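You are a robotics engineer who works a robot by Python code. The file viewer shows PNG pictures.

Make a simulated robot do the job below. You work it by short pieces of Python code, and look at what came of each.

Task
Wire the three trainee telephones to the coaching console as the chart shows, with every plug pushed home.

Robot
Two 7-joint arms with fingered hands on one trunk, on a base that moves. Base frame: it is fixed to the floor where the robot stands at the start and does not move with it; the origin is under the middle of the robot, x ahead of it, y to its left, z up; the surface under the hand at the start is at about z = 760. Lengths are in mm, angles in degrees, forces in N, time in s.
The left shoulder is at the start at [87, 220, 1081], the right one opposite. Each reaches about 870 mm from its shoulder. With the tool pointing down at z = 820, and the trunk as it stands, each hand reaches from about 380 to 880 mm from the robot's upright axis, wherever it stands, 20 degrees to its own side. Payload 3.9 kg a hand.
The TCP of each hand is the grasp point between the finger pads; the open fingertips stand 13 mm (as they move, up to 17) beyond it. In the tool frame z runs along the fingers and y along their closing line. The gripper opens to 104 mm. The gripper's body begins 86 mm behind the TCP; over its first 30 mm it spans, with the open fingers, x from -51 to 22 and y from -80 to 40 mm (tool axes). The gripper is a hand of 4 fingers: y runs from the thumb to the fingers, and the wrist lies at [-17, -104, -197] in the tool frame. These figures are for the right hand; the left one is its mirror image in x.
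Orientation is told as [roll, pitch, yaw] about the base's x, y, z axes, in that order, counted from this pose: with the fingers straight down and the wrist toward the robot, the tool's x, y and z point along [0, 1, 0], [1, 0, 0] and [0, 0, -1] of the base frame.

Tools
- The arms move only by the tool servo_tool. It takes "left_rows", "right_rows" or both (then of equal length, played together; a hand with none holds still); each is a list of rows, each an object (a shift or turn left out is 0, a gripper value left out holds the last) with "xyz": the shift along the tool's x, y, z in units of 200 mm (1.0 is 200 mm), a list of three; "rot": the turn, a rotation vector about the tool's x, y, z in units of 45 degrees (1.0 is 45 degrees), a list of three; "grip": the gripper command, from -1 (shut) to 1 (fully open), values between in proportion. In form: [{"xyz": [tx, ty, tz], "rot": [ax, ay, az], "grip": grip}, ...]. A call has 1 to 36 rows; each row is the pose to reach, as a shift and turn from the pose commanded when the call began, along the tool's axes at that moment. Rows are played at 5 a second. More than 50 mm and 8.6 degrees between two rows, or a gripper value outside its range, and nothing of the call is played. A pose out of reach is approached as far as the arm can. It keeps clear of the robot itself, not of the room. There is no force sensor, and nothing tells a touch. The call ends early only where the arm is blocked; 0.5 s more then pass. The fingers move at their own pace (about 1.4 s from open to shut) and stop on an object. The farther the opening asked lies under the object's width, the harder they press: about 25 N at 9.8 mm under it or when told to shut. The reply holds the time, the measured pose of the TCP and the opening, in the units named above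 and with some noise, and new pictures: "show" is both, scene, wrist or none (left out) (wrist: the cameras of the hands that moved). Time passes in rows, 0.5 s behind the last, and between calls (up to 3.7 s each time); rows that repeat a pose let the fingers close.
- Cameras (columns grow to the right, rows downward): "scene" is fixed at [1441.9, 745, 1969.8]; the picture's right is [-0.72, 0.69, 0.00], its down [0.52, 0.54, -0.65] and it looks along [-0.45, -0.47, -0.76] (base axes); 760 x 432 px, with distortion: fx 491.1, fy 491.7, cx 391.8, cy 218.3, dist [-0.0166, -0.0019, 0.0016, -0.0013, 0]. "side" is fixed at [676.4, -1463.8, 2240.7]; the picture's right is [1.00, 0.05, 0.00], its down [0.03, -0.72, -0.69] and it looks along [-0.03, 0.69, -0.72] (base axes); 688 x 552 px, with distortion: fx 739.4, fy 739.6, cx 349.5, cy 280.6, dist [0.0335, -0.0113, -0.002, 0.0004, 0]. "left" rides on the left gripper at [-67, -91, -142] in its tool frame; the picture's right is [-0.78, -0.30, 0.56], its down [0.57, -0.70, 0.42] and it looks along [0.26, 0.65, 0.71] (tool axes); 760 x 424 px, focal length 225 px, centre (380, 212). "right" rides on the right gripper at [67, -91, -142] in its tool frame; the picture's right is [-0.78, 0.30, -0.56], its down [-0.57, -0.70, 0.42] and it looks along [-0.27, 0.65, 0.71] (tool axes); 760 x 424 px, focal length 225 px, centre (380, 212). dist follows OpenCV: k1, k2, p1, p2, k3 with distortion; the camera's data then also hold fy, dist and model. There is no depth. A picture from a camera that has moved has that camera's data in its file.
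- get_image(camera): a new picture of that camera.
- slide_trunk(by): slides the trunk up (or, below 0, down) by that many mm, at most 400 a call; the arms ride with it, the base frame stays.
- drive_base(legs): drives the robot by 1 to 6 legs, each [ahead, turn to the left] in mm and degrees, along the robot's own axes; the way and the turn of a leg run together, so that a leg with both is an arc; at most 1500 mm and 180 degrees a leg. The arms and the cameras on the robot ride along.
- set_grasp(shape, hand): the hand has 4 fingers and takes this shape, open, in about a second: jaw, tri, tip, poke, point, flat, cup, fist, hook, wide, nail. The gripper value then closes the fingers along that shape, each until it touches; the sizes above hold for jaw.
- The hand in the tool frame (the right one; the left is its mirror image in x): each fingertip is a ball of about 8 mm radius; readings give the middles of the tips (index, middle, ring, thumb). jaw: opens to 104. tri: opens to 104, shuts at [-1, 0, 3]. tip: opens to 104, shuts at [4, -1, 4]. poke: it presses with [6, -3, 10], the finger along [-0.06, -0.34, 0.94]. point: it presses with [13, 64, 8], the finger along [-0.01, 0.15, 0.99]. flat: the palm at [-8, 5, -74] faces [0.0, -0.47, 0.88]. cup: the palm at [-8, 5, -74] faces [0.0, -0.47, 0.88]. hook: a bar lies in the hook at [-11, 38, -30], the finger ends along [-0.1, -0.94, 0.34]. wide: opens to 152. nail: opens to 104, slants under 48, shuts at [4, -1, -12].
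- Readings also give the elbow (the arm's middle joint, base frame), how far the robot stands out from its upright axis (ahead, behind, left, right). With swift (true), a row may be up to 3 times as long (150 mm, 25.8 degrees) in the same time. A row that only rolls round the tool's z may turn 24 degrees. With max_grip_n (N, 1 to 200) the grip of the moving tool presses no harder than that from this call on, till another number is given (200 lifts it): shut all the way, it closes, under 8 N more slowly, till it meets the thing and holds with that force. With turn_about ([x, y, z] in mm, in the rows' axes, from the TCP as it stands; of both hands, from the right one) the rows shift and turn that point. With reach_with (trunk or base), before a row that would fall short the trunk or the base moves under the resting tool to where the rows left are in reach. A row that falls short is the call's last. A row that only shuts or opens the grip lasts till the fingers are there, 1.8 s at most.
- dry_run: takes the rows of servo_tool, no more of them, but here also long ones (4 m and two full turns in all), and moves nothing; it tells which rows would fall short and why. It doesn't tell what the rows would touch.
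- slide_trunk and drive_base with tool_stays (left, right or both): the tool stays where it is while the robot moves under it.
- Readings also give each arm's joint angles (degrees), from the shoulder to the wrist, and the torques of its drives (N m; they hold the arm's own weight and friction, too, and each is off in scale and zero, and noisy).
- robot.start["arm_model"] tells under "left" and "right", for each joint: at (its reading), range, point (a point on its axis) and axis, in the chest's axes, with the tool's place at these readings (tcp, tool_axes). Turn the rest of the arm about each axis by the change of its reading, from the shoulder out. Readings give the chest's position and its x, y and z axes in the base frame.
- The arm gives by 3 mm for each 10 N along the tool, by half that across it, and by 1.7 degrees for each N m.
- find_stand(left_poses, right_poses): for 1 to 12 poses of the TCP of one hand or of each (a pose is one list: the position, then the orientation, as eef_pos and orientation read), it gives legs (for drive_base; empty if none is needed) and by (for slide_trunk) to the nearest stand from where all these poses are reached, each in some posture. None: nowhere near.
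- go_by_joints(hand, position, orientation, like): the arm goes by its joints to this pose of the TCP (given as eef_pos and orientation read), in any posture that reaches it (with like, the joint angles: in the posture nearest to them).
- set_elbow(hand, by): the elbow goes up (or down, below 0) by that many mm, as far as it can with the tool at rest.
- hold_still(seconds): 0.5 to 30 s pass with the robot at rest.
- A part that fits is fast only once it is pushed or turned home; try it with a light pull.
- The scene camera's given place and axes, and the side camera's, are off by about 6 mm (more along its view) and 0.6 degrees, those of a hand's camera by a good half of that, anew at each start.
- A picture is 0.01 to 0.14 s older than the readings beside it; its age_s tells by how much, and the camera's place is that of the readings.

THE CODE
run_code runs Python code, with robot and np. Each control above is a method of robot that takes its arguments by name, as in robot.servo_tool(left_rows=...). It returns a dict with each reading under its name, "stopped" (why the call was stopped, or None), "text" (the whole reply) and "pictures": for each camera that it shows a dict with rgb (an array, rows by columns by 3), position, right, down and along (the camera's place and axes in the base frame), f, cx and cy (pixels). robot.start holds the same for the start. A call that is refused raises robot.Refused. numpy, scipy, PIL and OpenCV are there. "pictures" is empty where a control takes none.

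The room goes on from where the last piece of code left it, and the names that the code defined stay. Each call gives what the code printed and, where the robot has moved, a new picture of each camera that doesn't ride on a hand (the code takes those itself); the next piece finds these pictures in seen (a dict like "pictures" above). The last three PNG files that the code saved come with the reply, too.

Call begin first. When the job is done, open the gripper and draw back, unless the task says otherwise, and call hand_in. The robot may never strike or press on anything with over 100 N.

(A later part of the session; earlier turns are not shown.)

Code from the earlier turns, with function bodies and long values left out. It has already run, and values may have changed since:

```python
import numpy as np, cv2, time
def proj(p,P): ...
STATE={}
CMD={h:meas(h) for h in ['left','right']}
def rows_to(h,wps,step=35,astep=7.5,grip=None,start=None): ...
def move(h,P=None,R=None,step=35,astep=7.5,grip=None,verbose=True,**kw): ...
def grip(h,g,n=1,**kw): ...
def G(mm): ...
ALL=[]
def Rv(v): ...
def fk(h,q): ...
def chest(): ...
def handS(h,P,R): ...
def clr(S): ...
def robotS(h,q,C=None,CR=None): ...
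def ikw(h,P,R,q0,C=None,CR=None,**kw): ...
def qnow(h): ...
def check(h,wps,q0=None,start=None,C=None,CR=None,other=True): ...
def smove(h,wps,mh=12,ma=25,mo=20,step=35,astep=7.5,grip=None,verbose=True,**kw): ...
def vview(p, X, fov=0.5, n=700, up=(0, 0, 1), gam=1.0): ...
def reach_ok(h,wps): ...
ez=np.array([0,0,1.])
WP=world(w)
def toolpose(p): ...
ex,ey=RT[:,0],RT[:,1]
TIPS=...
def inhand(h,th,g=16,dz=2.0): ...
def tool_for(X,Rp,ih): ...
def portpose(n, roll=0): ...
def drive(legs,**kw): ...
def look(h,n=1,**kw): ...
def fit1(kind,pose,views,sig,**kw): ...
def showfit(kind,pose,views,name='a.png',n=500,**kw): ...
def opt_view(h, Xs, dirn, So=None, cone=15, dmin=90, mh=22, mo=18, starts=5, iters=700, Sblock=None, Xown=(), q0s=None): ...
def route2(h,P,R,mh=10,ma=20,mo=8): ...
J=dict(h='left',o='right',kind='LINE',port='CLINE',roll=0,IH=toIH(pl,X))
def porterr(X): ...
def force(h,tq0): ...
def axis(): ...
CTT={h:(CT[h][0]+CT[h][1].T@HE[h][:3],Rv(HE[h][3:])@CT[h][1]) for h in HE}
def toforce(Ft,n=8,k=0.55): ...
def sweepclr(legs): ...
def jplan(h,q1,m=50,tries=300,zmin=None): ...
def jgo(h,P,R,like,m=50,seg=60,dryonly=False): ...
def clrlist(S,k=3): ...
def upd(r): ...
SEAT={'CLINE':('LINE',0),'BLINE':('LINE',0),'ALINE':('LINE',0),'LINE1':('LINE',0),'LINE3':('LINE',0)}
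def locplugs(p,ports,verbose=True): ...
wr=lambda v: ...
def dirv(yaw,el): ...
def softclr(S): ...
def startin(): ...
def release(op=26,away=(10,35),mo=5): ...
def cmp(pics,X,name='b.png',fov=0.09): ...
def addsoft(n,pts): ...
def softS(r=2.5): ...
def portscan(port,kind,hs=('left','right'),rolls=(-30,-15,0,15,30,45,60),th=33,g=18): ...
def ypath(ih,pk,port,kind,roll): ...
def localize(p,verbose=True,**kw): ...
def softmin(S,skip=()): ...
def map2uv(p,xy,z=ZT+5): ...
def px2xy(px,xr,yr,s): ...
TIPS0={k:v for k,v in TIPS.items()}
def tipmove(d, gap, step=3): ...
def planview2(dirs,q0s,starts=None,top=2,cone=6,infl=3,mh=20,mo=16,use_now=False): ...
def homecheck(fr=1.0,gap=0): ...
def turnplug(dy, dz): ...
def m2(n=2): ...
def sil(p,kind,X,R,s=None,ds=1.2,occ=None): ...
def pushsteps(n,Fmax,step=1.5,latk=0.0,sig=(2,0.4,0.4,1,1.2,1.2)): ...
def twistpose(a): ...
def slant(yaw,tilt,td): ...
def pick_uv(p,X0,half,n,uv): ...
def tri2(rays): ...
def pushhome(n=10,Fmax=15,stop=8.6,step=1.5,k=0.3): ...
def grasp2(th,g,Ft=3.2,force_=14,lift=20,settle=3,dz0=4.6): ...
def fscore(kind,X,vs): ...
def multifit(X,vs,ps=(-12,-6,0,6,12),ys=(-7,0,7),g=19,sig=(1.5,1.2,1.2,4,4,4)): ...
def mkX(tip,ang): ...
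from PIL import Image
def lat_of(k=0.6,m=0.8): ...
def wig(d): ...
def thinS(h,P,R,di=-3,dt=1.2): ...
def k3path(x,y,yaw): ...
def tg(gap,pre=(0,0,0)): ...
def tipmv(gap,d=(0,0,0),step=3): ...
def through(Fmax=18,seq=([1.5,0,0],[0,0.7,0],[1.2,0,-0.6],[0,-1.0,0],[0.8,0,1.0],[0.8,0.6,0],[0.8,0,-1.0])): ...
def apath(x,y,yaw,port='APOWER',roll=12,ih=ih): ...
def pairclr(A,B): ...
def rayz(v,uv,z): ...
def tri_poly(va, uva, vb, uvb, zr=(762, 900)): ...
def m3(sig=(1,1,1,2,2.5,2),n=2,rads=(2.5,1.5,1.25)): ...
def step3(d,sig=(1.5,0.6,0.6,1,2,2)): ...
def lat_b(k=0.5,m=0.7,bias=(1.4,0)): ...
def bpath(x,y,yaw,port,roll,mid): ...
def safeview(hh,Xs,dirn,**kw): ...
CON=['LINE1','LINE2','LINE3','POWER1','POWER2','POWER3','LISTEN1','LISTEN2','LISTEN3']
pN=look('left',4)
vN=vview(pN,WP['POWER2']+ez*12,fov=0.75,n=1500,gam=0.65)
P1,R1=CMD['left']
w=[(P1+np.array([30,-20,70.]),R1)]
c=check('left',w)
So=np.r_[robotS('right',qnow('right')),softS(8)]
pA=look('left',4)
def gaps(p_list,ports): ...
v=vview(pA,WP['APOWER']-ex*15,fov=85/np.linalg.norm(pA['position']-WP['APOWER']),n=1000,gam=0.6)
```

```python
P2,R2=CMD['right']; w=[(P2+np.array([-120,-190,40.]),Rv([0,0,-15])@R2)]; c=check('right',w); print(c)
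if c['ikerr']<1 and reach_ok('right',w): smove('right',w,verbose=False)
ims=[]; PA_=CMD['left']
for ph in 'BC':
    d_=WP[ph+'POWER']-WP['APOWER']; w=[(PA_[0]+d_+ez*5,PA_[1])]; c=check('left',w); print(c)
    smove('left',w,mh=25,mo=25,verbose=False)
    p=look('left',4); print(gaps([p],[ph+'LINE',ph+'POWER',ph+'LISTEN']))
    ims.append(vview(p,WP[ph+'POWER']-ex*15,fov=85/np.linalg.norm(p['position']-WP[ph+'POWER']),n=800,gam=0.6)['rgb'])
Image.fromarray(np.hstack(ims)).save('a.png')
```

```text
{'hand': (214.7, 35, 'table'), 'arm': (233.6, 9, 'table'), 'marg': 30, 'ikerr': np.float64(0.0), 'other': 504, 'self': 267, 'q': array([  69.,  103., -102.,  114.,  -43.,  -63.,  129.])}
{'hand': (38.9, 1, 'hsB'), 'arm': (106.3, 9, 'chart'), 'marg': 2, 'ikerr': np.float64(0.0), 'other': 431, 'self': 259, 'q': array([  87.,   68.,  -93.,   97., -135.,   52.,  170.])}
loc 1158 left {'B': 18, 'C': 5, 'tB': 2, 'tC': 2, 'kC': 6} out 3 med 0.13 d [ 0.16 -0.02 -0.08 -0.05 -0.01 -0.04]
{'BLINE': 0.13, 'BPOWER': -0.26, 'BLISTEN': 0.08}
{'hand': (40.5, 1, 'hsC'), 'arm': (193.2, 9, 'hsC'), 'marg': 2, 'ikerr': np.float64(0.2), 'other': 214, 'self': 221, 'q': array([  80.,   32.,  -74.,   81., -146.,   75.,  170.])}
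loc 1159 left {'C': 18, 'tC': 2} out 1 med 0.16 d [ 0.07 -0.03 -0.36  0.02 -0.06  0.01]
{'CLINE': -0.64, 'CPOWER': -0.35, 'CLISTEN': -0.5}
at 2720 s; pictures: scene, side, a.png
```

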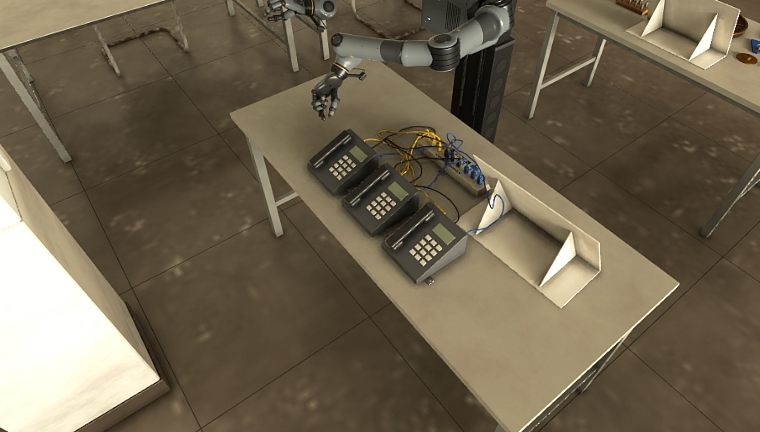

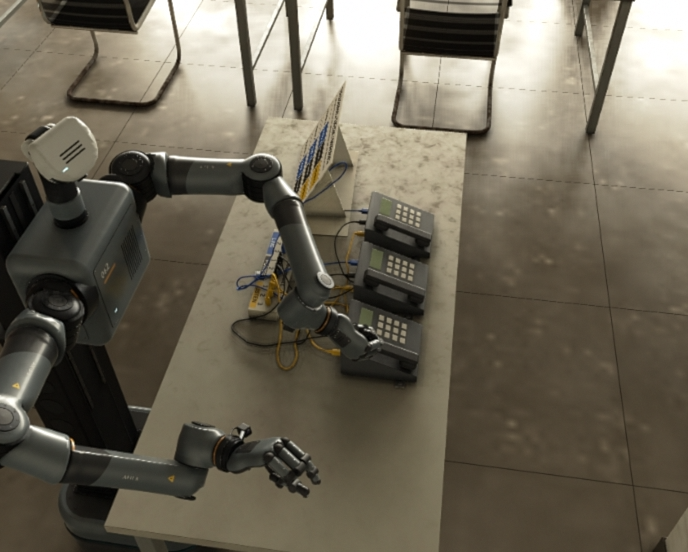

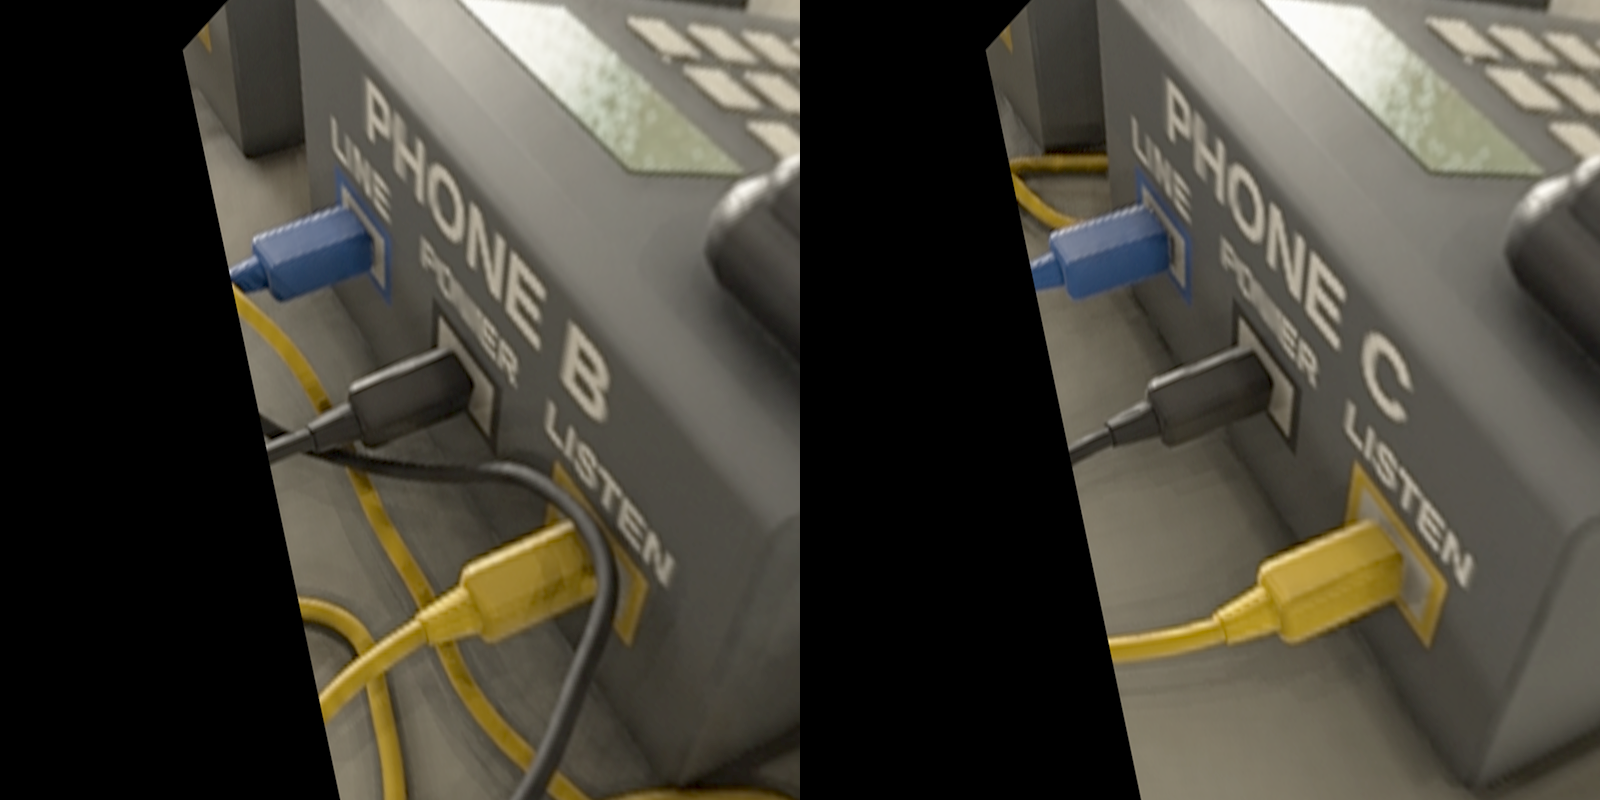

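```python
rows=[]
for kind in ('LINE','POWER','LISTEN'):
    r_=[]
    for ph,i in zip('ABC',(1157,1158,1159)):
        p=ALL[i]; X=WP[ph+kind]-ex*14; im=vview(p,X,fov=26/np.linalg.norm(p['position']-X),n=480,gam=0.6)['rgb'].copy(); im[::3,::48]=(255,0,0); r_.append(im[60:420])
    rows.append(np.hstack(r_))
Image.fromarray(np.vstack(rows)).save('a.png')
```

```text
at 2720 s; pictures: a.png
```

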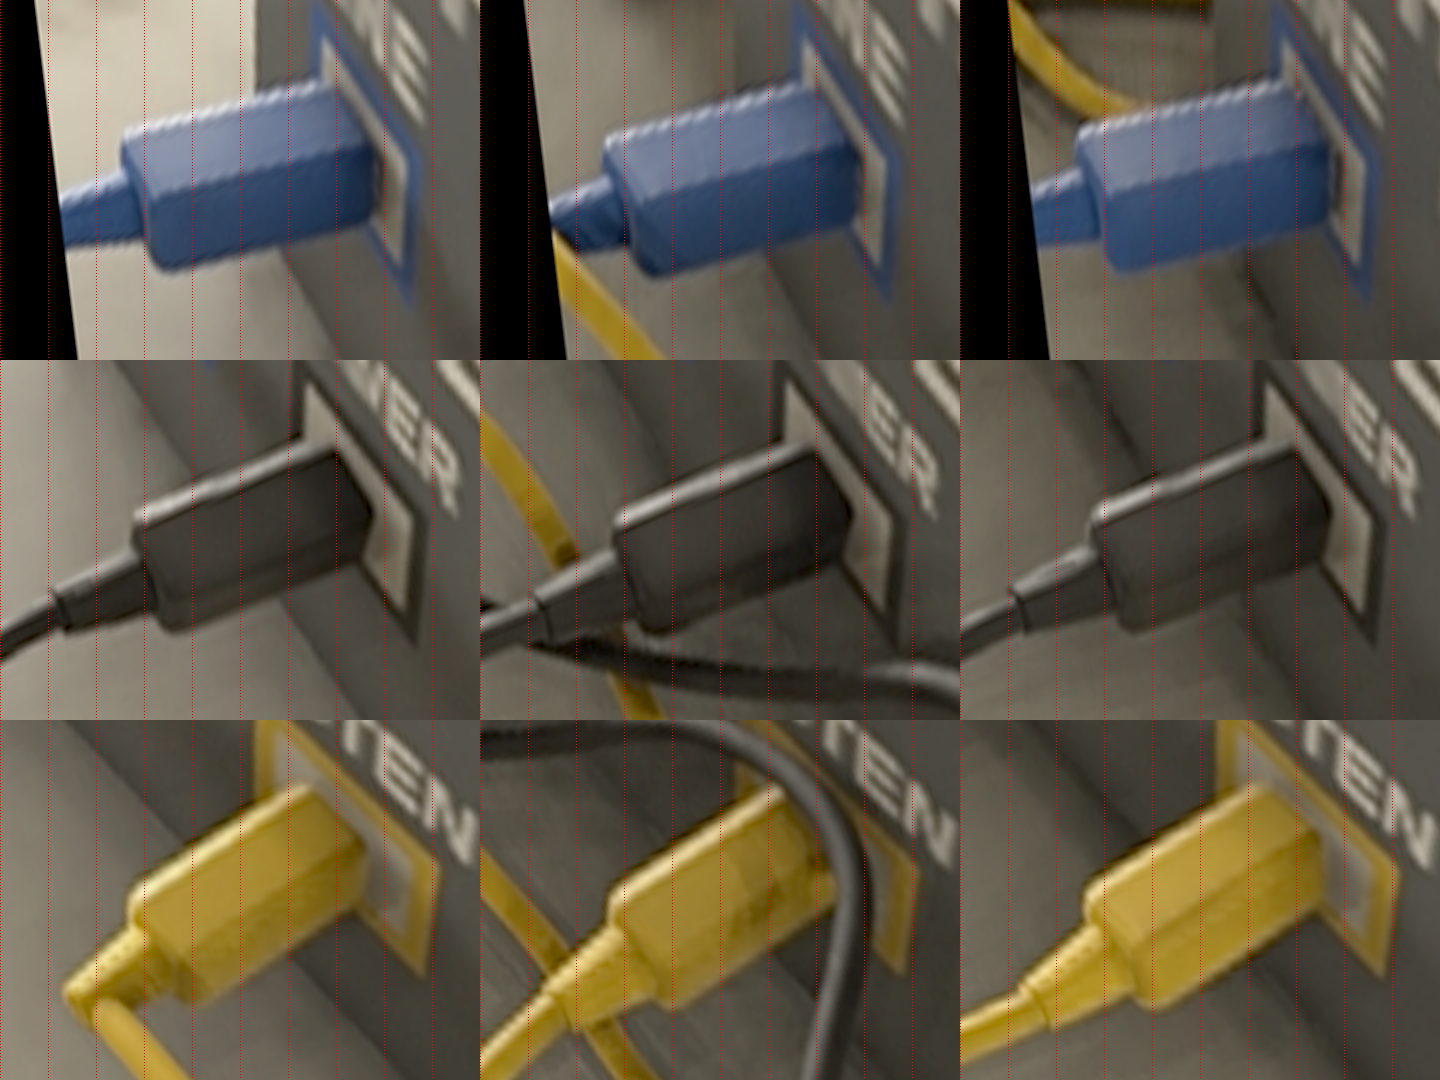

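```python
print(TIPS0)
def inhand0(hh,th,g,dz):
    sv=TIPS[hh]; TIPS[hh]=TIPS0[hh]
    try: return inhand(hh,th,g,dz)
    finally: TIPS[hh]=sv
h='left'; J.clear(); J.update(h='left',o='right',kind='LINE',port='CLINE',roll=0)
ihL=inhand0(h,22,17,1.5); Pg,Rg=tool_for(*portpose('CLINE',0),ihL); J['IH']=ihL
S=handS(h,Pg,Rg); print(clrlist(S,4),[(n,d,i) for n,d,i,_ in softclr(S) if d<15])
print(qnow(h))
Pup=Pg+ez*110-ex*25
w=route2(h,Pup,Rg,mh=30,ma=40,mo=30); print(w and check(h,w))
jgo(h,Pup,Rg,[90,40,-102,88,-104,100,6],dryonly=True)
```

```text
{'right': (array([ 8. , 13. ,  3.8]), array([  0.1, -14.5,   2.9])), 'left': (array([-8.2, 13. ,  3.6]), array([ -0.1, -14.5,   2.8]))}
[(-1.4, 8, 'pCLINE'), (5.8, 8, 'bCLINE'), (9.0, 0, 'phC'), (14.0, 10, 'pCPOWER')] [('B1', 13, 21)]
[  83.9   32.9  -79.3   80.  -142.    73.   173. ]
{'hand': (35.4, 4, 'hsC'), 'arm': (201.7, 9, 'hsC'), 'marg': 4, 'ikerr': np.float64(0.0), 'other': 223, 'self': 223, 'q': array([  95.,   53., -100.,   97., -104.,   96.,   -4.])}
jgo [[84, 33, -79, 80, -142, 73, 173], [95, 53, -100, 97, -104, 96, -4]] 33
at 2720 s; pictures: scene, side
```

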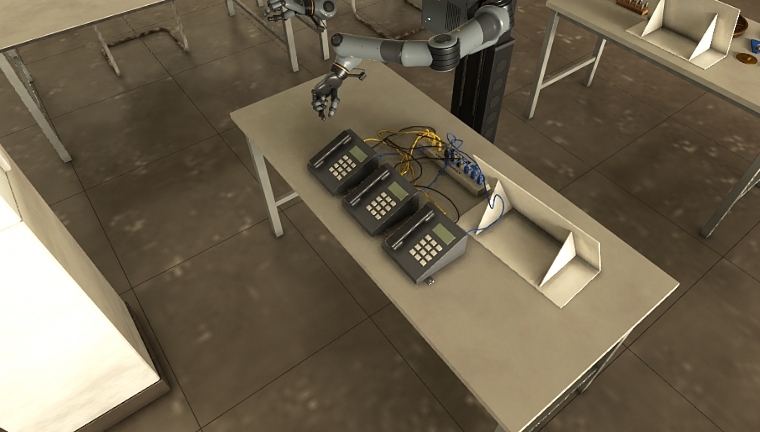

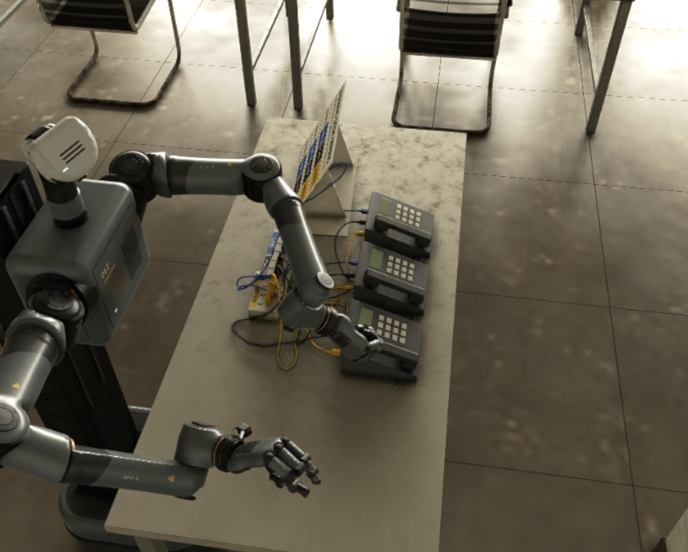

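```python
Pc,Rc=CMD[h]; w=[(Pc+np.array([-30,30,60.]),Rc),(Pup+ez*60,Rg),(Pup,Rg),(Pg+ez*35-ex*8,Rg)]
print(check(h,w),reach_ok(h,w),min(softmin(handS(h,*x))[0] for x in rows_to(h,w,20,5)))
smove(h,w,mh=12,grip=G(24),step=25,verbose=True)
p=look(h,3); locplugs(p,('CPOWER','CLISTEN'),True)
Xp,Rp=portpose('CLINE',0); X=fit1('LINE',(Xp-Rp[:,0]*0.5,Rp),[p],(2,1,0.3,1,0.5,1),rads=(3,2,1.5,1.25)); print([a.round(2) for a in porterr(X)])
showfit('LINE',X,[p],'a.png',n=700,half=60,gam=0.6); p_before=p
```

```text
{'hand': (17.0, 0, 'phC'), 'arm': (155.5, 9, 'hsC'), 'marg': 2, 'ikerr': np.float64(0.0), 'other': 222, 'self': 225, 'q': array([  84.,   47.,  -97.,   88., -112.,   93.,   -4.])} True 34
left at [589.3, -215.8, 835.5] [-21.5, 4.7, 99.7] err [ 2.62  1.02 -0.84] [-0.07  0.07 -0.07] q [85.3, 46.2, -99.9, 87.2, -110.3, 91.1, -3.7] gap 23.3
   clr (17.0, 0, 'phC') (155.5, 9, 'hsC') now arm (155.1, 9, 'hsC')
loc 1160 left {'tB': 1, 'tC': 2, 'kB': 8, 'kC': 12} out 3 med 0.15 d [ 0.4  -0.18 -0.3   0.16 -0.04  0.01]
locplugs left [[0.9, -0.0, 0.0], [-0.7, -0.1, 0.0]]
fit LINE [(1160, 31, 35)] dx [-0.01  0.52  0.06 -0.38  0.04 -0.54] sd [0.87 0.15 0.3  0.97 0.5  0.69] {}
[array([12.49,  0.28,  0.04]), array([-0.38,  0.04, -0.54])]
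at 2729 s; pictures: scene, side, a.png
```

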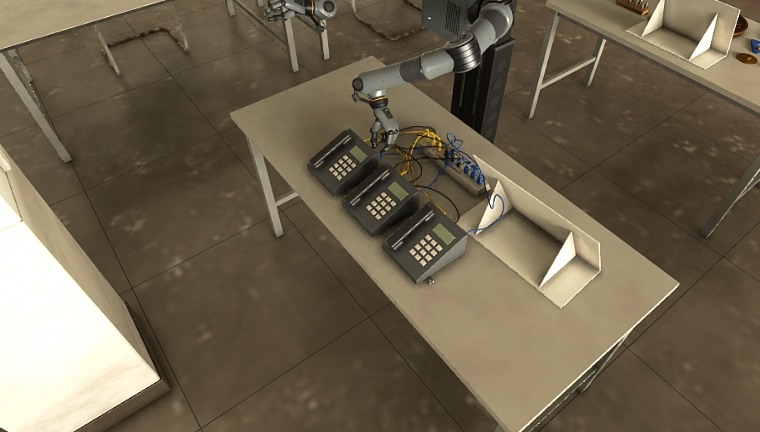

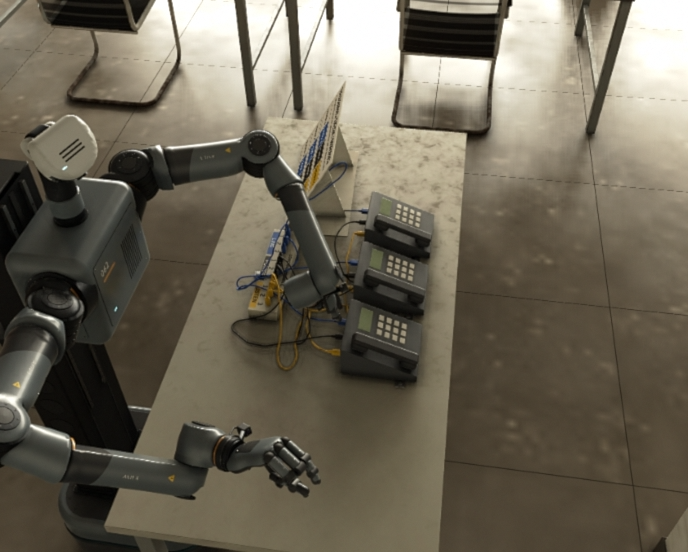

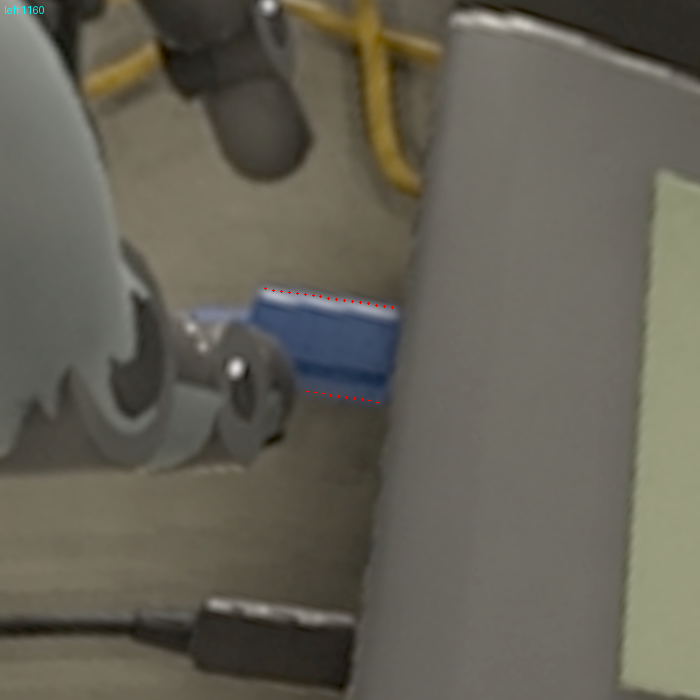

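```python
upd(robot.hold_still(seconds=0.5)); p=look(h,2,verbose=False); off=toolpose(p)[0]-CMD[h][0]; print('off',off)
tq0=np.array(STATE[h+'_joint torques'])
move(h,Pg-off-ex*1.5+ez*12,Rg,step=5,verbose=False); p=look(h,2,verbose=False); off=toolpose(p)[0]-CMD[h][0]; print('off',off)
move(h,Pg-off-ex*1.5,Rg,step=3,verbose=False); print('down',force(h,tq0).round(1))
startin(); print(grip(h,-1,4,max_grip_n=16),STATE['left_fingertips'],(axis().T@force(h,J['tq0'])).round(1))
print(toforce(12.5,n=12).round(1)); upd(robot.hold_still(seconds=0.5))
print(toforce(1.5).round(1)); release(24,(6,33),5)
p=look(h,3); Xp,Rp=portpose('CLINE',0)
cmp([p_before,p],Xp-Rp[:,0]*16,fov=24/np.linalg.norm(p['position']-Xp))
```

```text
off [ 2.13  0.57 -0.98]
off [ 2.16  0.11 -1.26]
down [ 0.4 -0.6 -0.8]
10.8 [[-7.9, 12.0, 3.8], [11.6, -3.0, -56.0], [30.0, -5.9, -63.5], [0.8, -11.1, 2.1]] [-2.2  0.6  0.1]
[11.8  0.2 -1.7]
[ 2.6  0.9 -0.1]
away (6.8, 0, 'pCLINE') 312
loc 1163 left {'tC': 2, 'kB': 8, 'kC': 12} out 4 med 0.13 d [ 0.24  0.28  0.58  0.18 -0.04  0.02]
at 2743 s; pictures: scene, side, b.png
```

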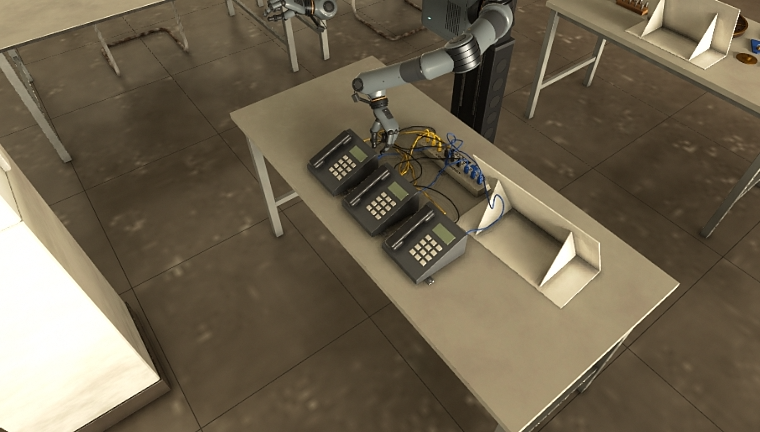

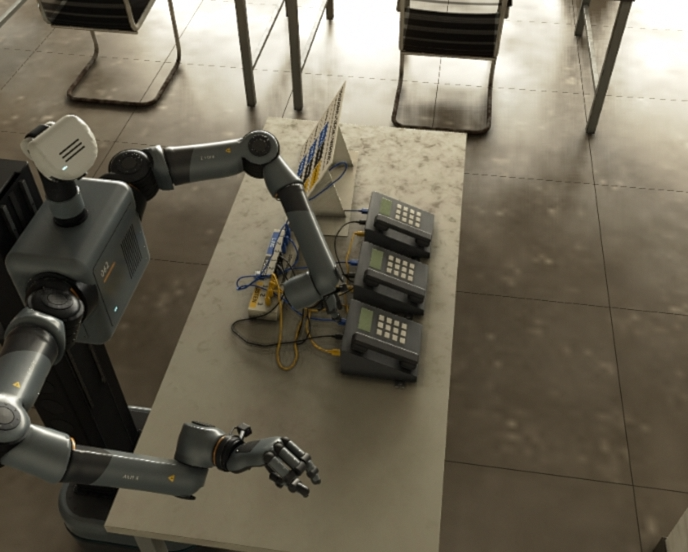

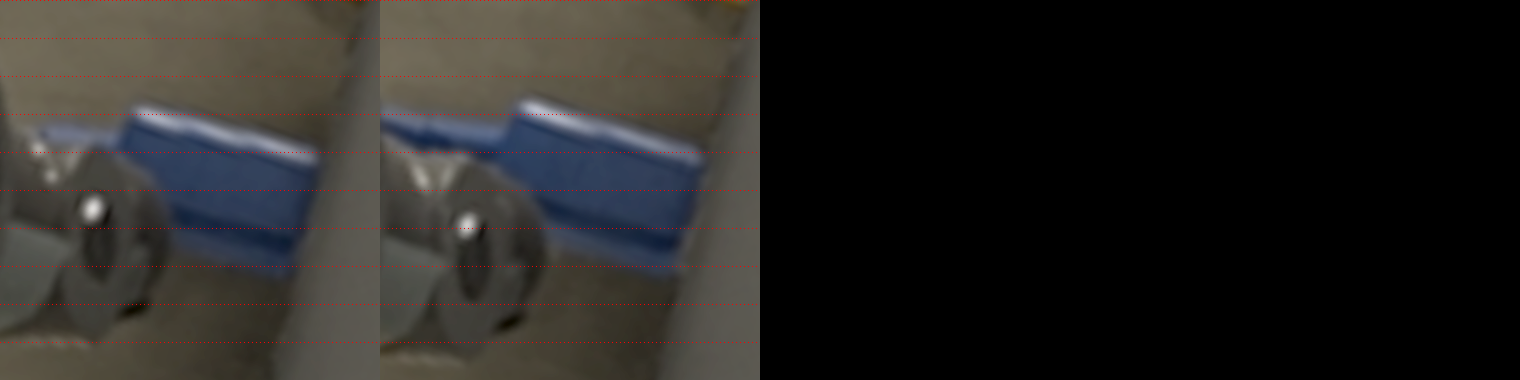

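```python
Pv=PA_[0]+WP['CPOWER']-WP['APOWER']+ez*5
w=[(Pup,Rg),(Pup+ez*60,Rg),(Pv+np.array([-30,30,60.]),PA_[1]),(Pv,PA_[1])]; print(check(h,w),reach_ok(h,w))
smove(h,w,mh=12,step=25,verbose=False)
p=look('left',4); print(gaps([p],['CLINE','CPOWER','CLISTEN']))
r_=[]
for ph,q in (('B',ALL[1158]),('C',ALL[1159]),('C',p)):
    X=WP[ph+'LINE']-ex*14; im=vview(q,X,fov=26/np.linalg.norm(q['position']-X),n=480,gam=0.6)['rgb'].copy(); im[::3,::48]=(255,0,0); r_.append(im[60:420])
Image.fromarray(np.hstack(r_)).save('a.png')
```

```text
{'hand': (21.5, 0, 'phC'), 'arm': (172.7, 9, 'hsC'), 'marg': 2, 'ikerr': np.float64(0.0), 'other': 215, 'self': 221, 'q': array([  79.,   33.,  -74.,   81., -146.,   75.,  170.])} True
loc 1164 left {'C': 16, 'tC': 2} out 3 med 0.15 d [ 0.5  -0.3  -0.17 -0.01 -0.02 -0.  ]
{'CLINE': -0.64, 'CPOWER': -0.41, 'CLISTEN': -0.52}
at 2752 s; pictures: scene, side, a.png
```

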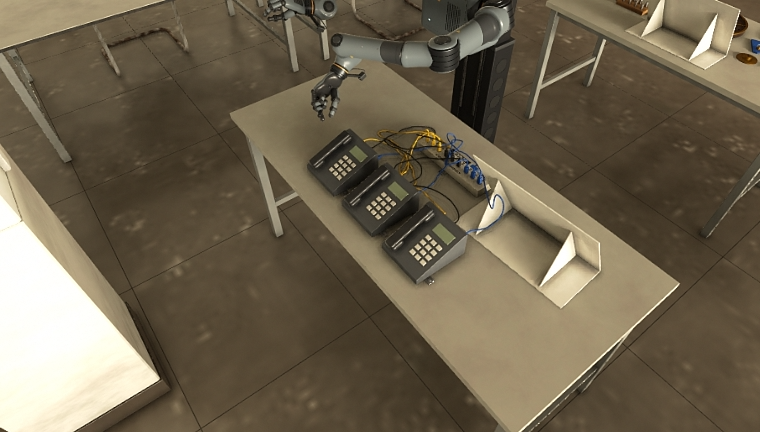

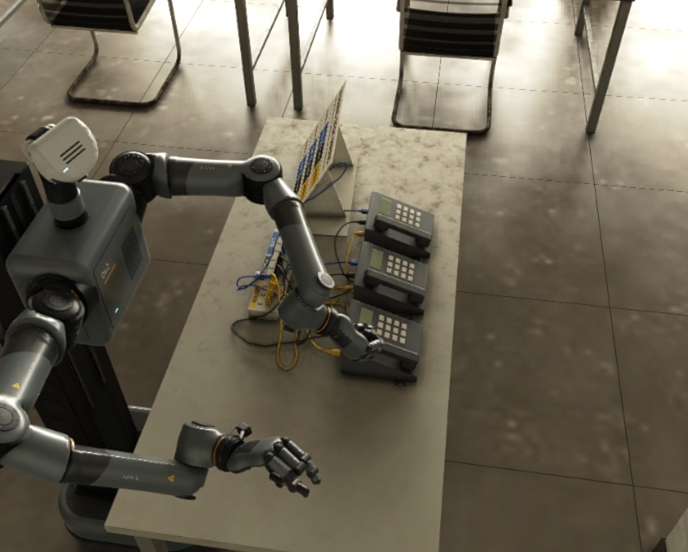

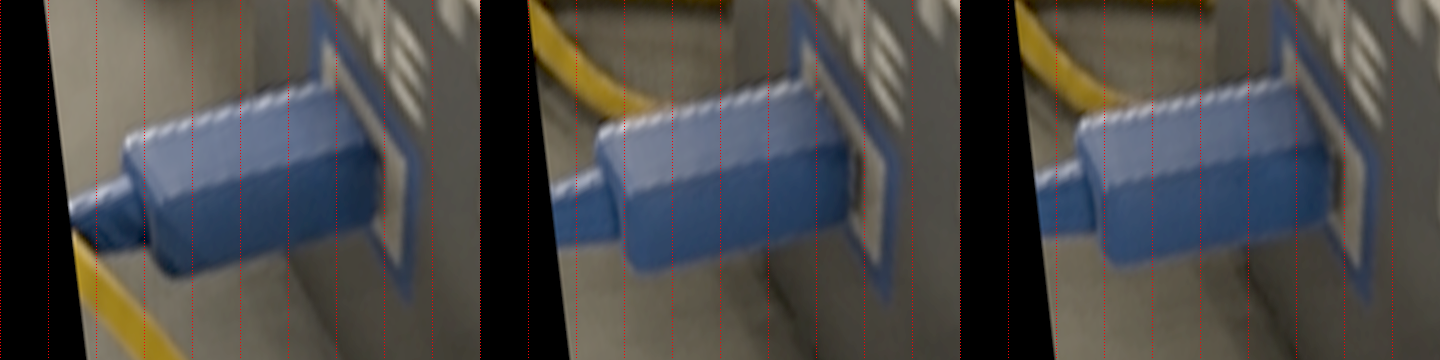

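```python
Pc,Rc=CMD[h]; w=[(Pc+np.array([-20,120,80.]),Rc@Rv([0,0,-25]))]; c=check(h,w); print(c,reach_ok(h,w))
if not(c['ikerr']<1 and c['marg']>=2): w=[(Pc+np.array([-20,120,80.]),Rc@Rv([0,0,25]))]; print(check(h,w))
smove(h,w,verbose=False)
print(sweepclr([[-170.,0.]]))
drive([[-170.,0.]])
So=np.r_[robotS('right',qnow('right')),softS(8)]
res=opt_view('left',[WP[n]+ez*6 for n in ('POWER1','LINE1','POWER3','LISTEN3')],dirv(172,16),dmin=170,mh=35,mo=30,So=So,Sblock=robotS('right',qnow('right')),starts=6,cone=6,q0s=[np.array([60,30,-100,100,30,-50,-60.]),np.array([40,60,-80,110,30,50,-30.]),np.array([50,60,-80,120,-120,50,130.])])
for c,pen,P,R,L,ang,q in res: print('%.2f pen %.1f L %.0f ang %.0f'%(c,pen,L,ang),P.round(),q.round())
```

```text
{'hand': (54.6, 0, 'hsC'), 'arm': (174.0, 3, 'chart'), 'marg': 2, 'ikerr': np.float64(21.7), 'other': 227, 'self': 225, 'q': array([  53.,   51.,  -39.,  111., -162.,   84.,  170.])} False
{'hand': (53.7, 0, 'hsC'), 'arm': (208.7, 9, 'hsC'), 'marg': 4, 'ikerr': np.float64(0.0), 'other': 229, 'self': 225, 'q': array([  87.,   55.,  -75.,   91., -117.,   78.,  137.])}
((114.8, 4, 'hsC'), (-159, -321, -6))
drive None [-156.0, -323.6, -6.5] [-159.9, -320.7, 1165.6]
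5.38 pen 0.0 L 263 ang 7 [326.  71. 940.] [  4. 108. -68. 131.  97.  86. -61.]
5.79 pen 0.0 L 315 ang 22 [171. -13. 815.] [  73.  112. -131.  111.  -25.   40.  133.]
5.86 pen 0.0 L 229 ang 37 [449. -71. 943.] [  68.   93.  -81.  124. -151.   43.  148.]
6.00 pen 0.0 L 273 ang 25 [395.  28. 992.] [ 49.  96. -96. 132. -26. -78. -20.]
6.04 pen 0.0 L 356 ang 35 [ 250. -195.  838.] [  89.   60. -106.  130. -123.   70.  139.]
6.06 pen 0.0 L 221 ang 48 [485. -26. 924.] [ 59.  95. -79.  98. -74.  19. 107.]
at 2755 s; pictures: scene, side
```

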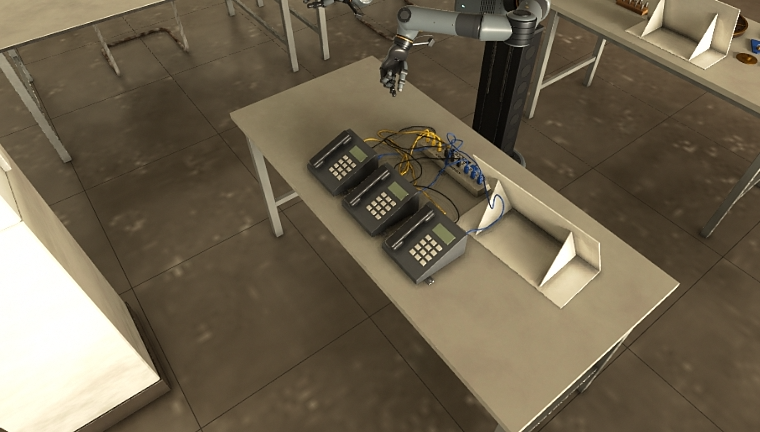

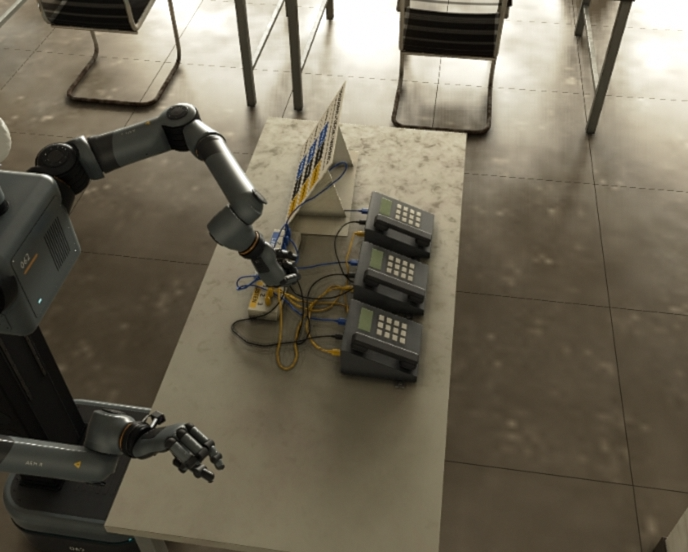

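```python
c,pen,P,R,L,ang,q=res[0]
print(clr(handS('left',P,R)),softmin(handS('left',P,R)),P+R@CTT['left'][0])
Pu=P+np.array([-20,0,110.]); q1,e=ikw('left',Pu,R,q,marg=8); print(q1.round(),e)
path,wc=jplan('left',q1,100); print(None if path is None else [x.round().astype(int).tolist() for x in path],wc)
if path is not None:
    sm=1e9
    for qa,qb in zip(path[:-1],path[1:]):
        for t in np.linspace(0,1,40): sm=min(sm,softmin(robotS('left',qa+(qb-qa)*t))[0])
    print('soft',sm)
```

```text
(79.0, 37, 'table') (93, 'B1', 8) [168.26  35.99 859.31]
[-39. 139. -29. 136. 114. 107. -47.] 32.79989558873096
[[87, 55, -76, 91, -118, 77, 138], [48, 101, -68, 116, 9, 105, 47], [-39, 139, -29, 136, 114, 107, -47]] 99.1630806574544
soft 92
at 2755 s; pictures: none, as the robot has not moved
```

```python
import inspect
r=robot.hold_still(seconds=0.5)
print(r['text'])
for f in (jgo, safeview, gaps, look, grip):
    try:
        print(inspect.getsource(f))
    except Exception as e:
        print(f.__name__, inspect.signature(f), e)
print(res[0])
```

```text
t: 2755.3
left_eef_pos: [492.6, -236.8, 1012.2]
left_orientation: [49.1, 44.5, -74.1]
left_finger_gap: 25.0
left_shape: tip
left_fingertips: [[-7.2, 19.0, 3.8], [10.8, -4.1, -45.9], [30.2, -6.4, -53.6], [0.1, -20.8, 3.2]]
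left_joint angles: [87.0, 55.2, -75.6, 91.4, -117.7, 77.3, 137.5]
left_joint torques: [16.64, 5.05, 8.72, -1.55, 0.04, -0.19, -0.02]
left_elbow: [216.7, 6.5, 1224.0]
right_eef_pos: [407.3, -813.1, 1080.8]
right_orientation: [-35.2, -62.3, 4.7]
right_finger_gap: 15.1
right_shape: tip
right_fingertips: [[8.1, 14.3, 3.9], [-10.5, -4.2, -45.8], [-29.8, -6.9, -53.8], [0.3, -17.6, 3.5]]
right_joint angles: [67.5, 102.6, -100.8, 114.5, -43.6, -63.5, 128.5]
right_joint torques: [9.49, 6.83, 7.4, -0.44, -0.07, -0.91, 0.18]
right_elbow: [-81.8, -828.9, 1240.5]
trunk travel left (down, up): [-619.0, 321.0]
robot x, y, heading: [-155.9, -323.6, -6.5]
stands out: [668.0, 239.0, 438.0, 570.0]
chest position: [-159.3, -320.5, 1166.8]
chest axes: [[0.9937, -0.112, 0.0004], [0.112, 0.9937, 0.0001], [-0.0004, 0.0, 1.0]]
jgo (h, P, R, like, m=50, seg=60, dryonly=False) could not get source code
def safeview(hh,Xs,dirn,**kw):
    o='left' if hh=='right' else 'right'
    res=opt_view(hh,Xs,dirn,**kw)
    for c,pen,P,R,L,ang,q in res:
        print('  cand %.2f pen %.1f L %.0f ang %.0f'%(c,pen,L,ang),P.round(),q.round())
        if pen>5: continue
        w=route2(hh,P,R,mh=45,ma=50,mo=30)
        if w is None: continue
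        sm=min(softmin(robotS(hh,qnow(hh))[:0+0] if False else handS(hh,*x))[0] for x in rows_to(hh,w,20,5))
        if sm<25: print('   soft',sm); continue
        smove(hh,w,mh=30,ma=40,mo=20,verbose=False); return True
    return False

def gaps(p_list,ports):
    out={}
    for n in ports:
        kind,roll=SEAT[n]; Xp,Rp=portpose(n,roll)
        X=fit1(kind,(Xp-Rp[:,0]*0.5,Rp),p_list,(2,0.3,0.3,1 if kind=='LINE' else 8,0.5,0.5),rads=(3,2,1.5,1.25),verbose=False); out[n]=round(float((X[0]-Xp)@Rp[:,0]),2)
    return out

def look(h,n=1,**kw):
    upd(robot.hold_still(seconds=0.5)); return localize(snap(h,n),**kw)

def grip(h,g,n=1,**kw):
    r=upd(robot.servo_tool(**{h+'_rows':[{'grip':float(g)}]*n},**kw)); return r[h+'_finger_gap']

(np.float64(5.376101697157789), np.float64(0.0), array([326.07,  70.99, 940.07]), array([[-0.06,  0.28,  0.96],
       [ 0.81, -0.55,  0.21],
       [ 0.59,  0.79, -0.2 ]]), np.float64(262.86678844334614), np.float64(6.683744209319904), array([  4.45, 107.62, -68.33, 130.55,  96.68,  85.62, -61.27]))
at 2755 s; pictures: scene, side
```

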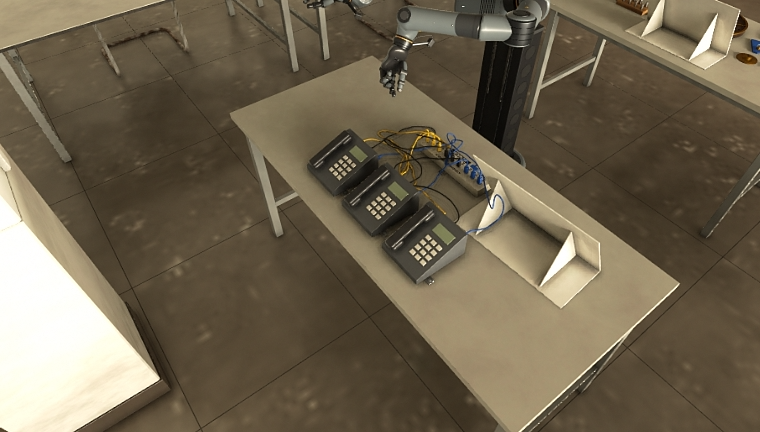

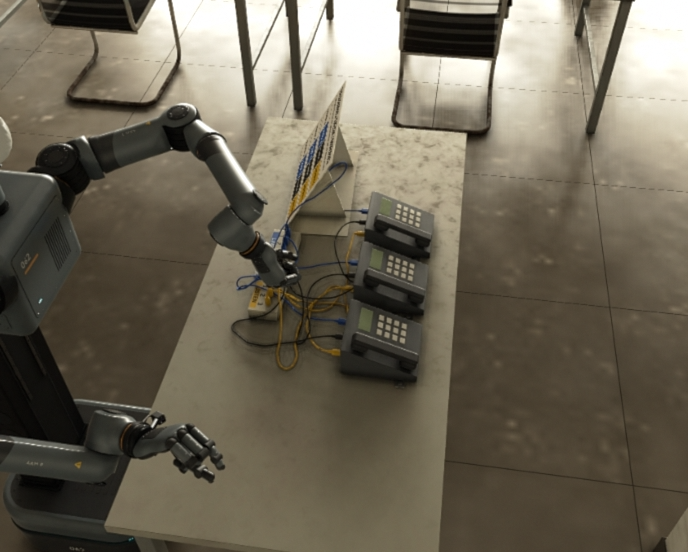

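```python
print(CON)
print({n:portpose(n,SEAT[n][1])[0].round(1) for n in CON})
c_,pen_,P_,R_,L_,ang_,q_=res[0]
try:
    o_=jgo('left',P_,R_,q_,m=75,dryonly=True); print(o_)
except Exception as e:
    print('ERR',e)
```

```text
['LINE1', 'LINE2', 'LINE3', 'POWER1', 'POWER2', 'POWER3', 'LISTEN1', 'LISTEN2', 'LISTEN3']
{'LINE1': array([430.3, 106. , 792.7]), 'LINE2': array([426.9,  74.2, 792.7]), 'LINE3': array([423.5,  42.3, 792.7]), 'POWER1': array([419.5,   4.5, 792.7]), 'POWER2': array([416.1, -27.4, 792.7]), 'POWER3': array([412.7, -59.2, 792.7]), 'LISTEN1': array([408.7, -97. , 792.7]), 'LISTEN2': array([ 405.3, -128.9,  792.6]), 'LISTEN3': array([ 401.9, -160.7,  792.6])}
jgo [[87, 55, -76, 91, -118, 77, 138], [4, 108, -68, 131, 97, 86, -61]] 79
None
at 2755 s; pictures: none, as the robot has not moved
```

```python
q0_=qnow('left'); out_=[]
for s in np.linspace(0,1,21):
    qq=q0_+(q_-q0_)*s; S_=robotS('left',qq); sm=softmin(S_)
    C_,CR_=chest(); Pq,Rq,_,_=fk('left',qq)
    out_.append((round(s,2),(C_+CR_@Pq).round(),round(sm[0]),sm[1],round(float((S_[:,2]-S_[:,3]).min())),clr(S_)))
for o in out_: print(o)
```

```text
(np.float64(0.0), array([ 491., -237., 1013.]), 149, 'Y2', 985, (180.4, 1, 'bLISTEN3'))
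(np.float64(0.05), array([ 450., -229.,  974.]), 105, 'Y2', 949, (128.7, 0, 'bLISTEN3'))
(np.float64(0.1), array([ 406., -225.,  944.]), 89, 'Y2', 922, (95.9, 0, 'bLISTEN3'))
(np.float64(0.15), array([ 361., -224.,  925.]), 88, 'Y1', 906, (91.7, 8, 'bLISTEN3'))
(np.float64(0.2), array([ 318., -226.,  915.]), 105, 'Y1', 899, (104.4, 8, 'bLISTEN3'))
(np.float64(0.25), array([ 279., -230.,  914.]), 134, 'Y1', 900, (132.0, 8, 'bLISTEN3'))
(np.float64(0.3), array([ 245., -236.,  922.]), 160, 'B1', 910, (148.8, 8, 'table'))
(np.float64(0.35), array([ 218., -243.,  936.]), 180, 'B1', 922, (160.7, 8, 'table'))
(np.float64(0.4), array([ 200., -249.,  956.]), 175, 'Y3', 939, (178.4, 8, 'table'))
(np.float64(0.45), array([ 192., -253.,  980.]), 163, 'Y3', 961, (172.5, 35, 'bLISTEN2'))
(np.float64(0.5), array([ 193., -253., 1004.]), 149, 'K1', 972, (158.8, 35, 'bLISTEN1'))
(np.float64(0.55), array([ 203., -249., 1026.]), 133, 'K1', 956, (146.6, 35, 'bPOWER3'))
(np.float64(0.6), array([ 221., -239., 1045.]), 122, 'K1', 942, (136.4, 35, 'bPOWER3'))
(np.float64(0.65), array([ 245., -222., 1058.]), 111, 'B1', 930, (129.6, 35, 'bPOWER2'))
(np.float64(0.7), array([ 273., -198., 1063.]), 107, 'B1', 919, (130.4, 35, 'bPOWER1'))
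(np.float64(0.75), array([ 300., -167., 1060.]), 112, 'B1', 903, (137.9, 35, 'bPOWER1'))
(np.float64(0.8), array([ 324., -128., 1047.]), 127, 'B1', 887, (126.2, 35, 'table'))
(np.float64(0.85), array([ 341.,  -83., 1027.]), 141, 'B2', 874, (112.6, 35, 'table'))
(np.float64(0.9), array([ 348.,  -34., 1001.]), 125, 'B1', 863, (103.6, 35, 'table'))
(np.float64(0.95), array([344.,  18., 971.]), 99, 'B1', 848, (88.3, 37, 'table'))
(np.float64(1.0), array([326.,  71., 940.]), 93, 'B1', 832, (79.0, 37, 'table'))
at 2755 s; pictures: none, as the robot has not moved
```

```python
jgo('left',P_,R_,q_,m=75)
p=look('left',8)
Xc=np.array([416,-27,805.])
v=vview(p,Xc,fov=0.7,n=1400,gam=0.8)
from PIL import Image
Image.fromarray(v['rgb'][400:1000]).save('fin_row.png')
Image.fromarray(p['rgb']).save('fin_raw.png')
print(gaps([p],CON))
```

```text
jgo [[87, 55, -76, 91, -118, 77, 138], [4, 108, -68, 131, 97, 86, -61]] 79
   rows instead
   now [ -2.  107.3 -62.  130.3  96.3  85.6 -61.4]
loc 1165 left {'con': 13, 'A': 9, 'B': 5, 'C': 2} out 3 med 0.12 d [ 0.26  0.19  0.38 -0.01 -0.07  0.05]
{'LINE1': -0.66, 'LINE2': -1.01, 'LINE3': -0.53, 'POWER1': -0.58, 'POWER2': -0.71, 'POWER3': -1.75, 'LISTEN1': -0.55, 'LISTEN2': -0.75, 'LISTEN3': -0.56}
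at 2765 s; pictures: scene, side, fin_row.png, fin_raw.png
```

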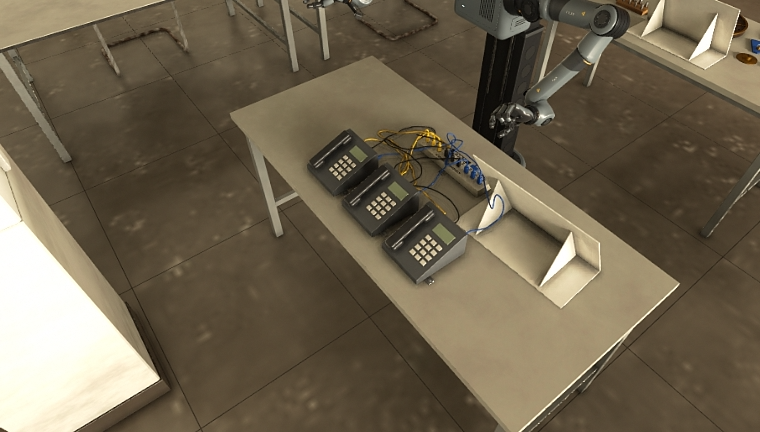

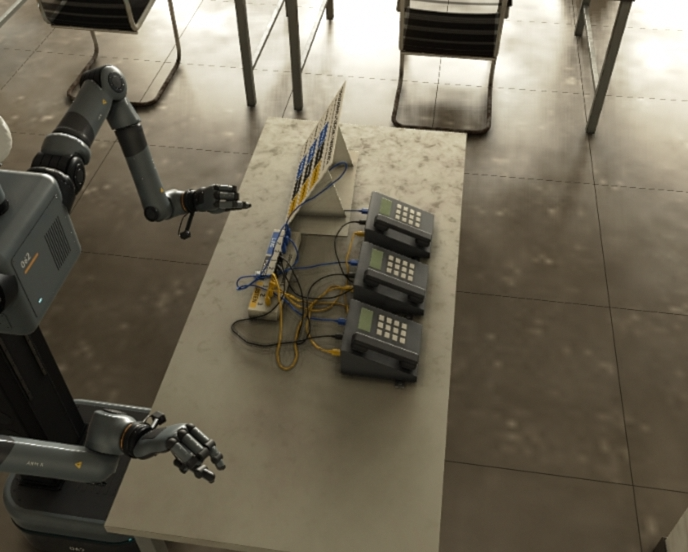

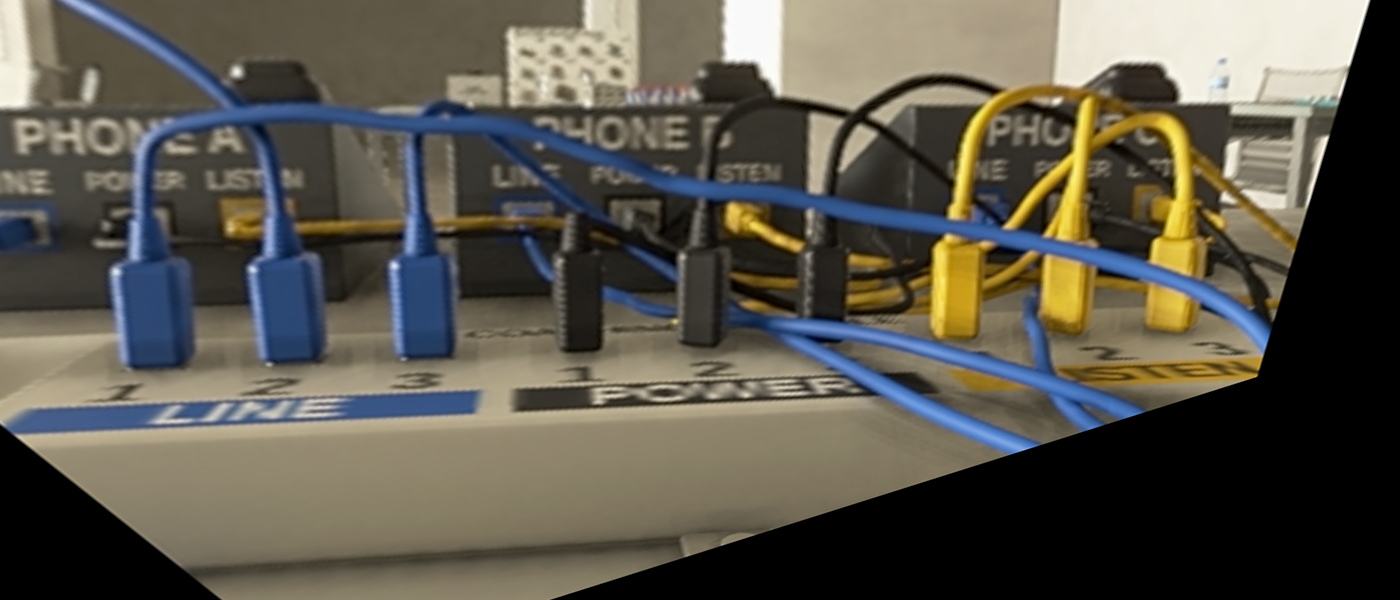

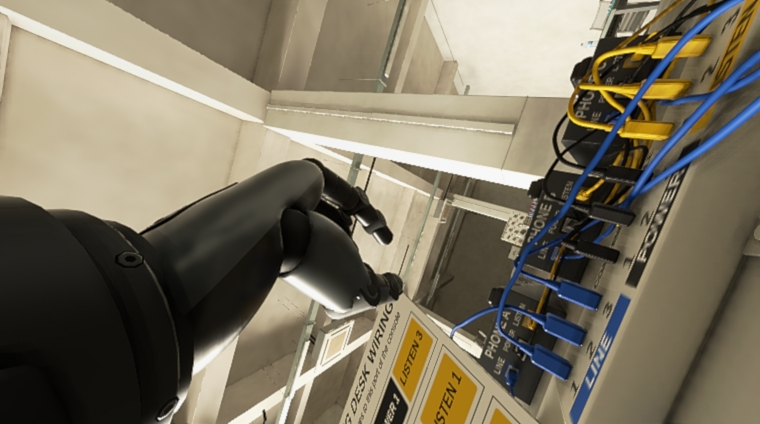

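```python
pA=p
def hline(v,n,zs,col=(255,0,0)):
    X0=portpose(n,SEAT[n][1])[0]
    for z in zs:
        uv=proj(v,np.array([X0+[0,-11,z],X0+[0,-8,z],X0+[0,8,z],X0+[0,11,z]]))
        cv2.line(v['rgb'],tuple(int(a) for a in uv[0]),tuple(int(a) for a in uv[1]),col,1)
        cv2.line(v['rgb'],tuple(int(a) for a in uv[2]),tuple(int(a) for a in uv[3]),col,1)
v=vview(p,np.array([416,-27,808.]),fov=0.22,n=1200,gam=0.6)
v['rgb']=np.ascontiguousarray(v['rgb'])
for n in ['POWER1','POWER2','POWER3']: hline(v,n,[0,10,20,24,26,30,35])
Image.fromarray(v['rgb'][250:950]).save('fin_pw.png')
print(CMD['left'][0], p['position'])
for d in ([10,-60,25],[20,-80,45],[30,-100,60],[0,-40,50],[40,-60,20]):
    w=[(CMD['left'][0]+np.array(d,float),CMD['left'][1])]
    c=check('left',w); print(d,c,min(softmin(handS('left',*x))[0] for x in rows_to('left',w,20,5)))
```

```text
[326.07  70.99 940.07] [168.6   35.85 860.35]
[10, -60, 25] {'hand': (83.2, 37, 'table'), 'arm': (158.4, 9, 'table'), 'marg': 4, 'ikerr': np.float64(0.0), 'other': 559, 'self': 214, 'q': array([  2., 108., -59., 140., 103.,  82., -71.])} 92
[20, -80, 45] {'hand': (85.3, 37, 'table'), 'arm': (160.0, 9, 'table'), 'marg': 2, 'ikerr': np.float64(0.3), 'other': 558, 'self': 203, 'q': array([-13., 108., -37., 142., 108.,  80., -74.])} 92
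[30, -100, 60] {'hand': (84.9, 37, 'table'), 'arm': (159.6, 9, 'table'), 'marg': 2, 'ikerr': np.float64(2.3), 'other': 558, 'self': 195, 'q': array([-41.,  92.,  -1., 142., 107.,  63., -82.])} 92
[0, -40, 50] {'hand': (90.1, 37, 'table'), 'arm': (165.4, 9, 'table'), 'marg': 2, 'ikerr': np.float64(0.3), 'other': 554, 'self': 227, 'q': array([ -1., 116., -57., 142., 104.,  85., -66.])} 98
[40, -60, 20] {'hand': (79.7, 37, 'table'), 'arm': (152.4, 9, 'table'), 'marg': 9, 'ikerr': np.float64(0.0), 'other': 559, 'self': 231, 'q': array([  4., 104., -57., 135., 105.,  78., -71.])} 80
at 2765 s; pictures: fin_pw.png
```

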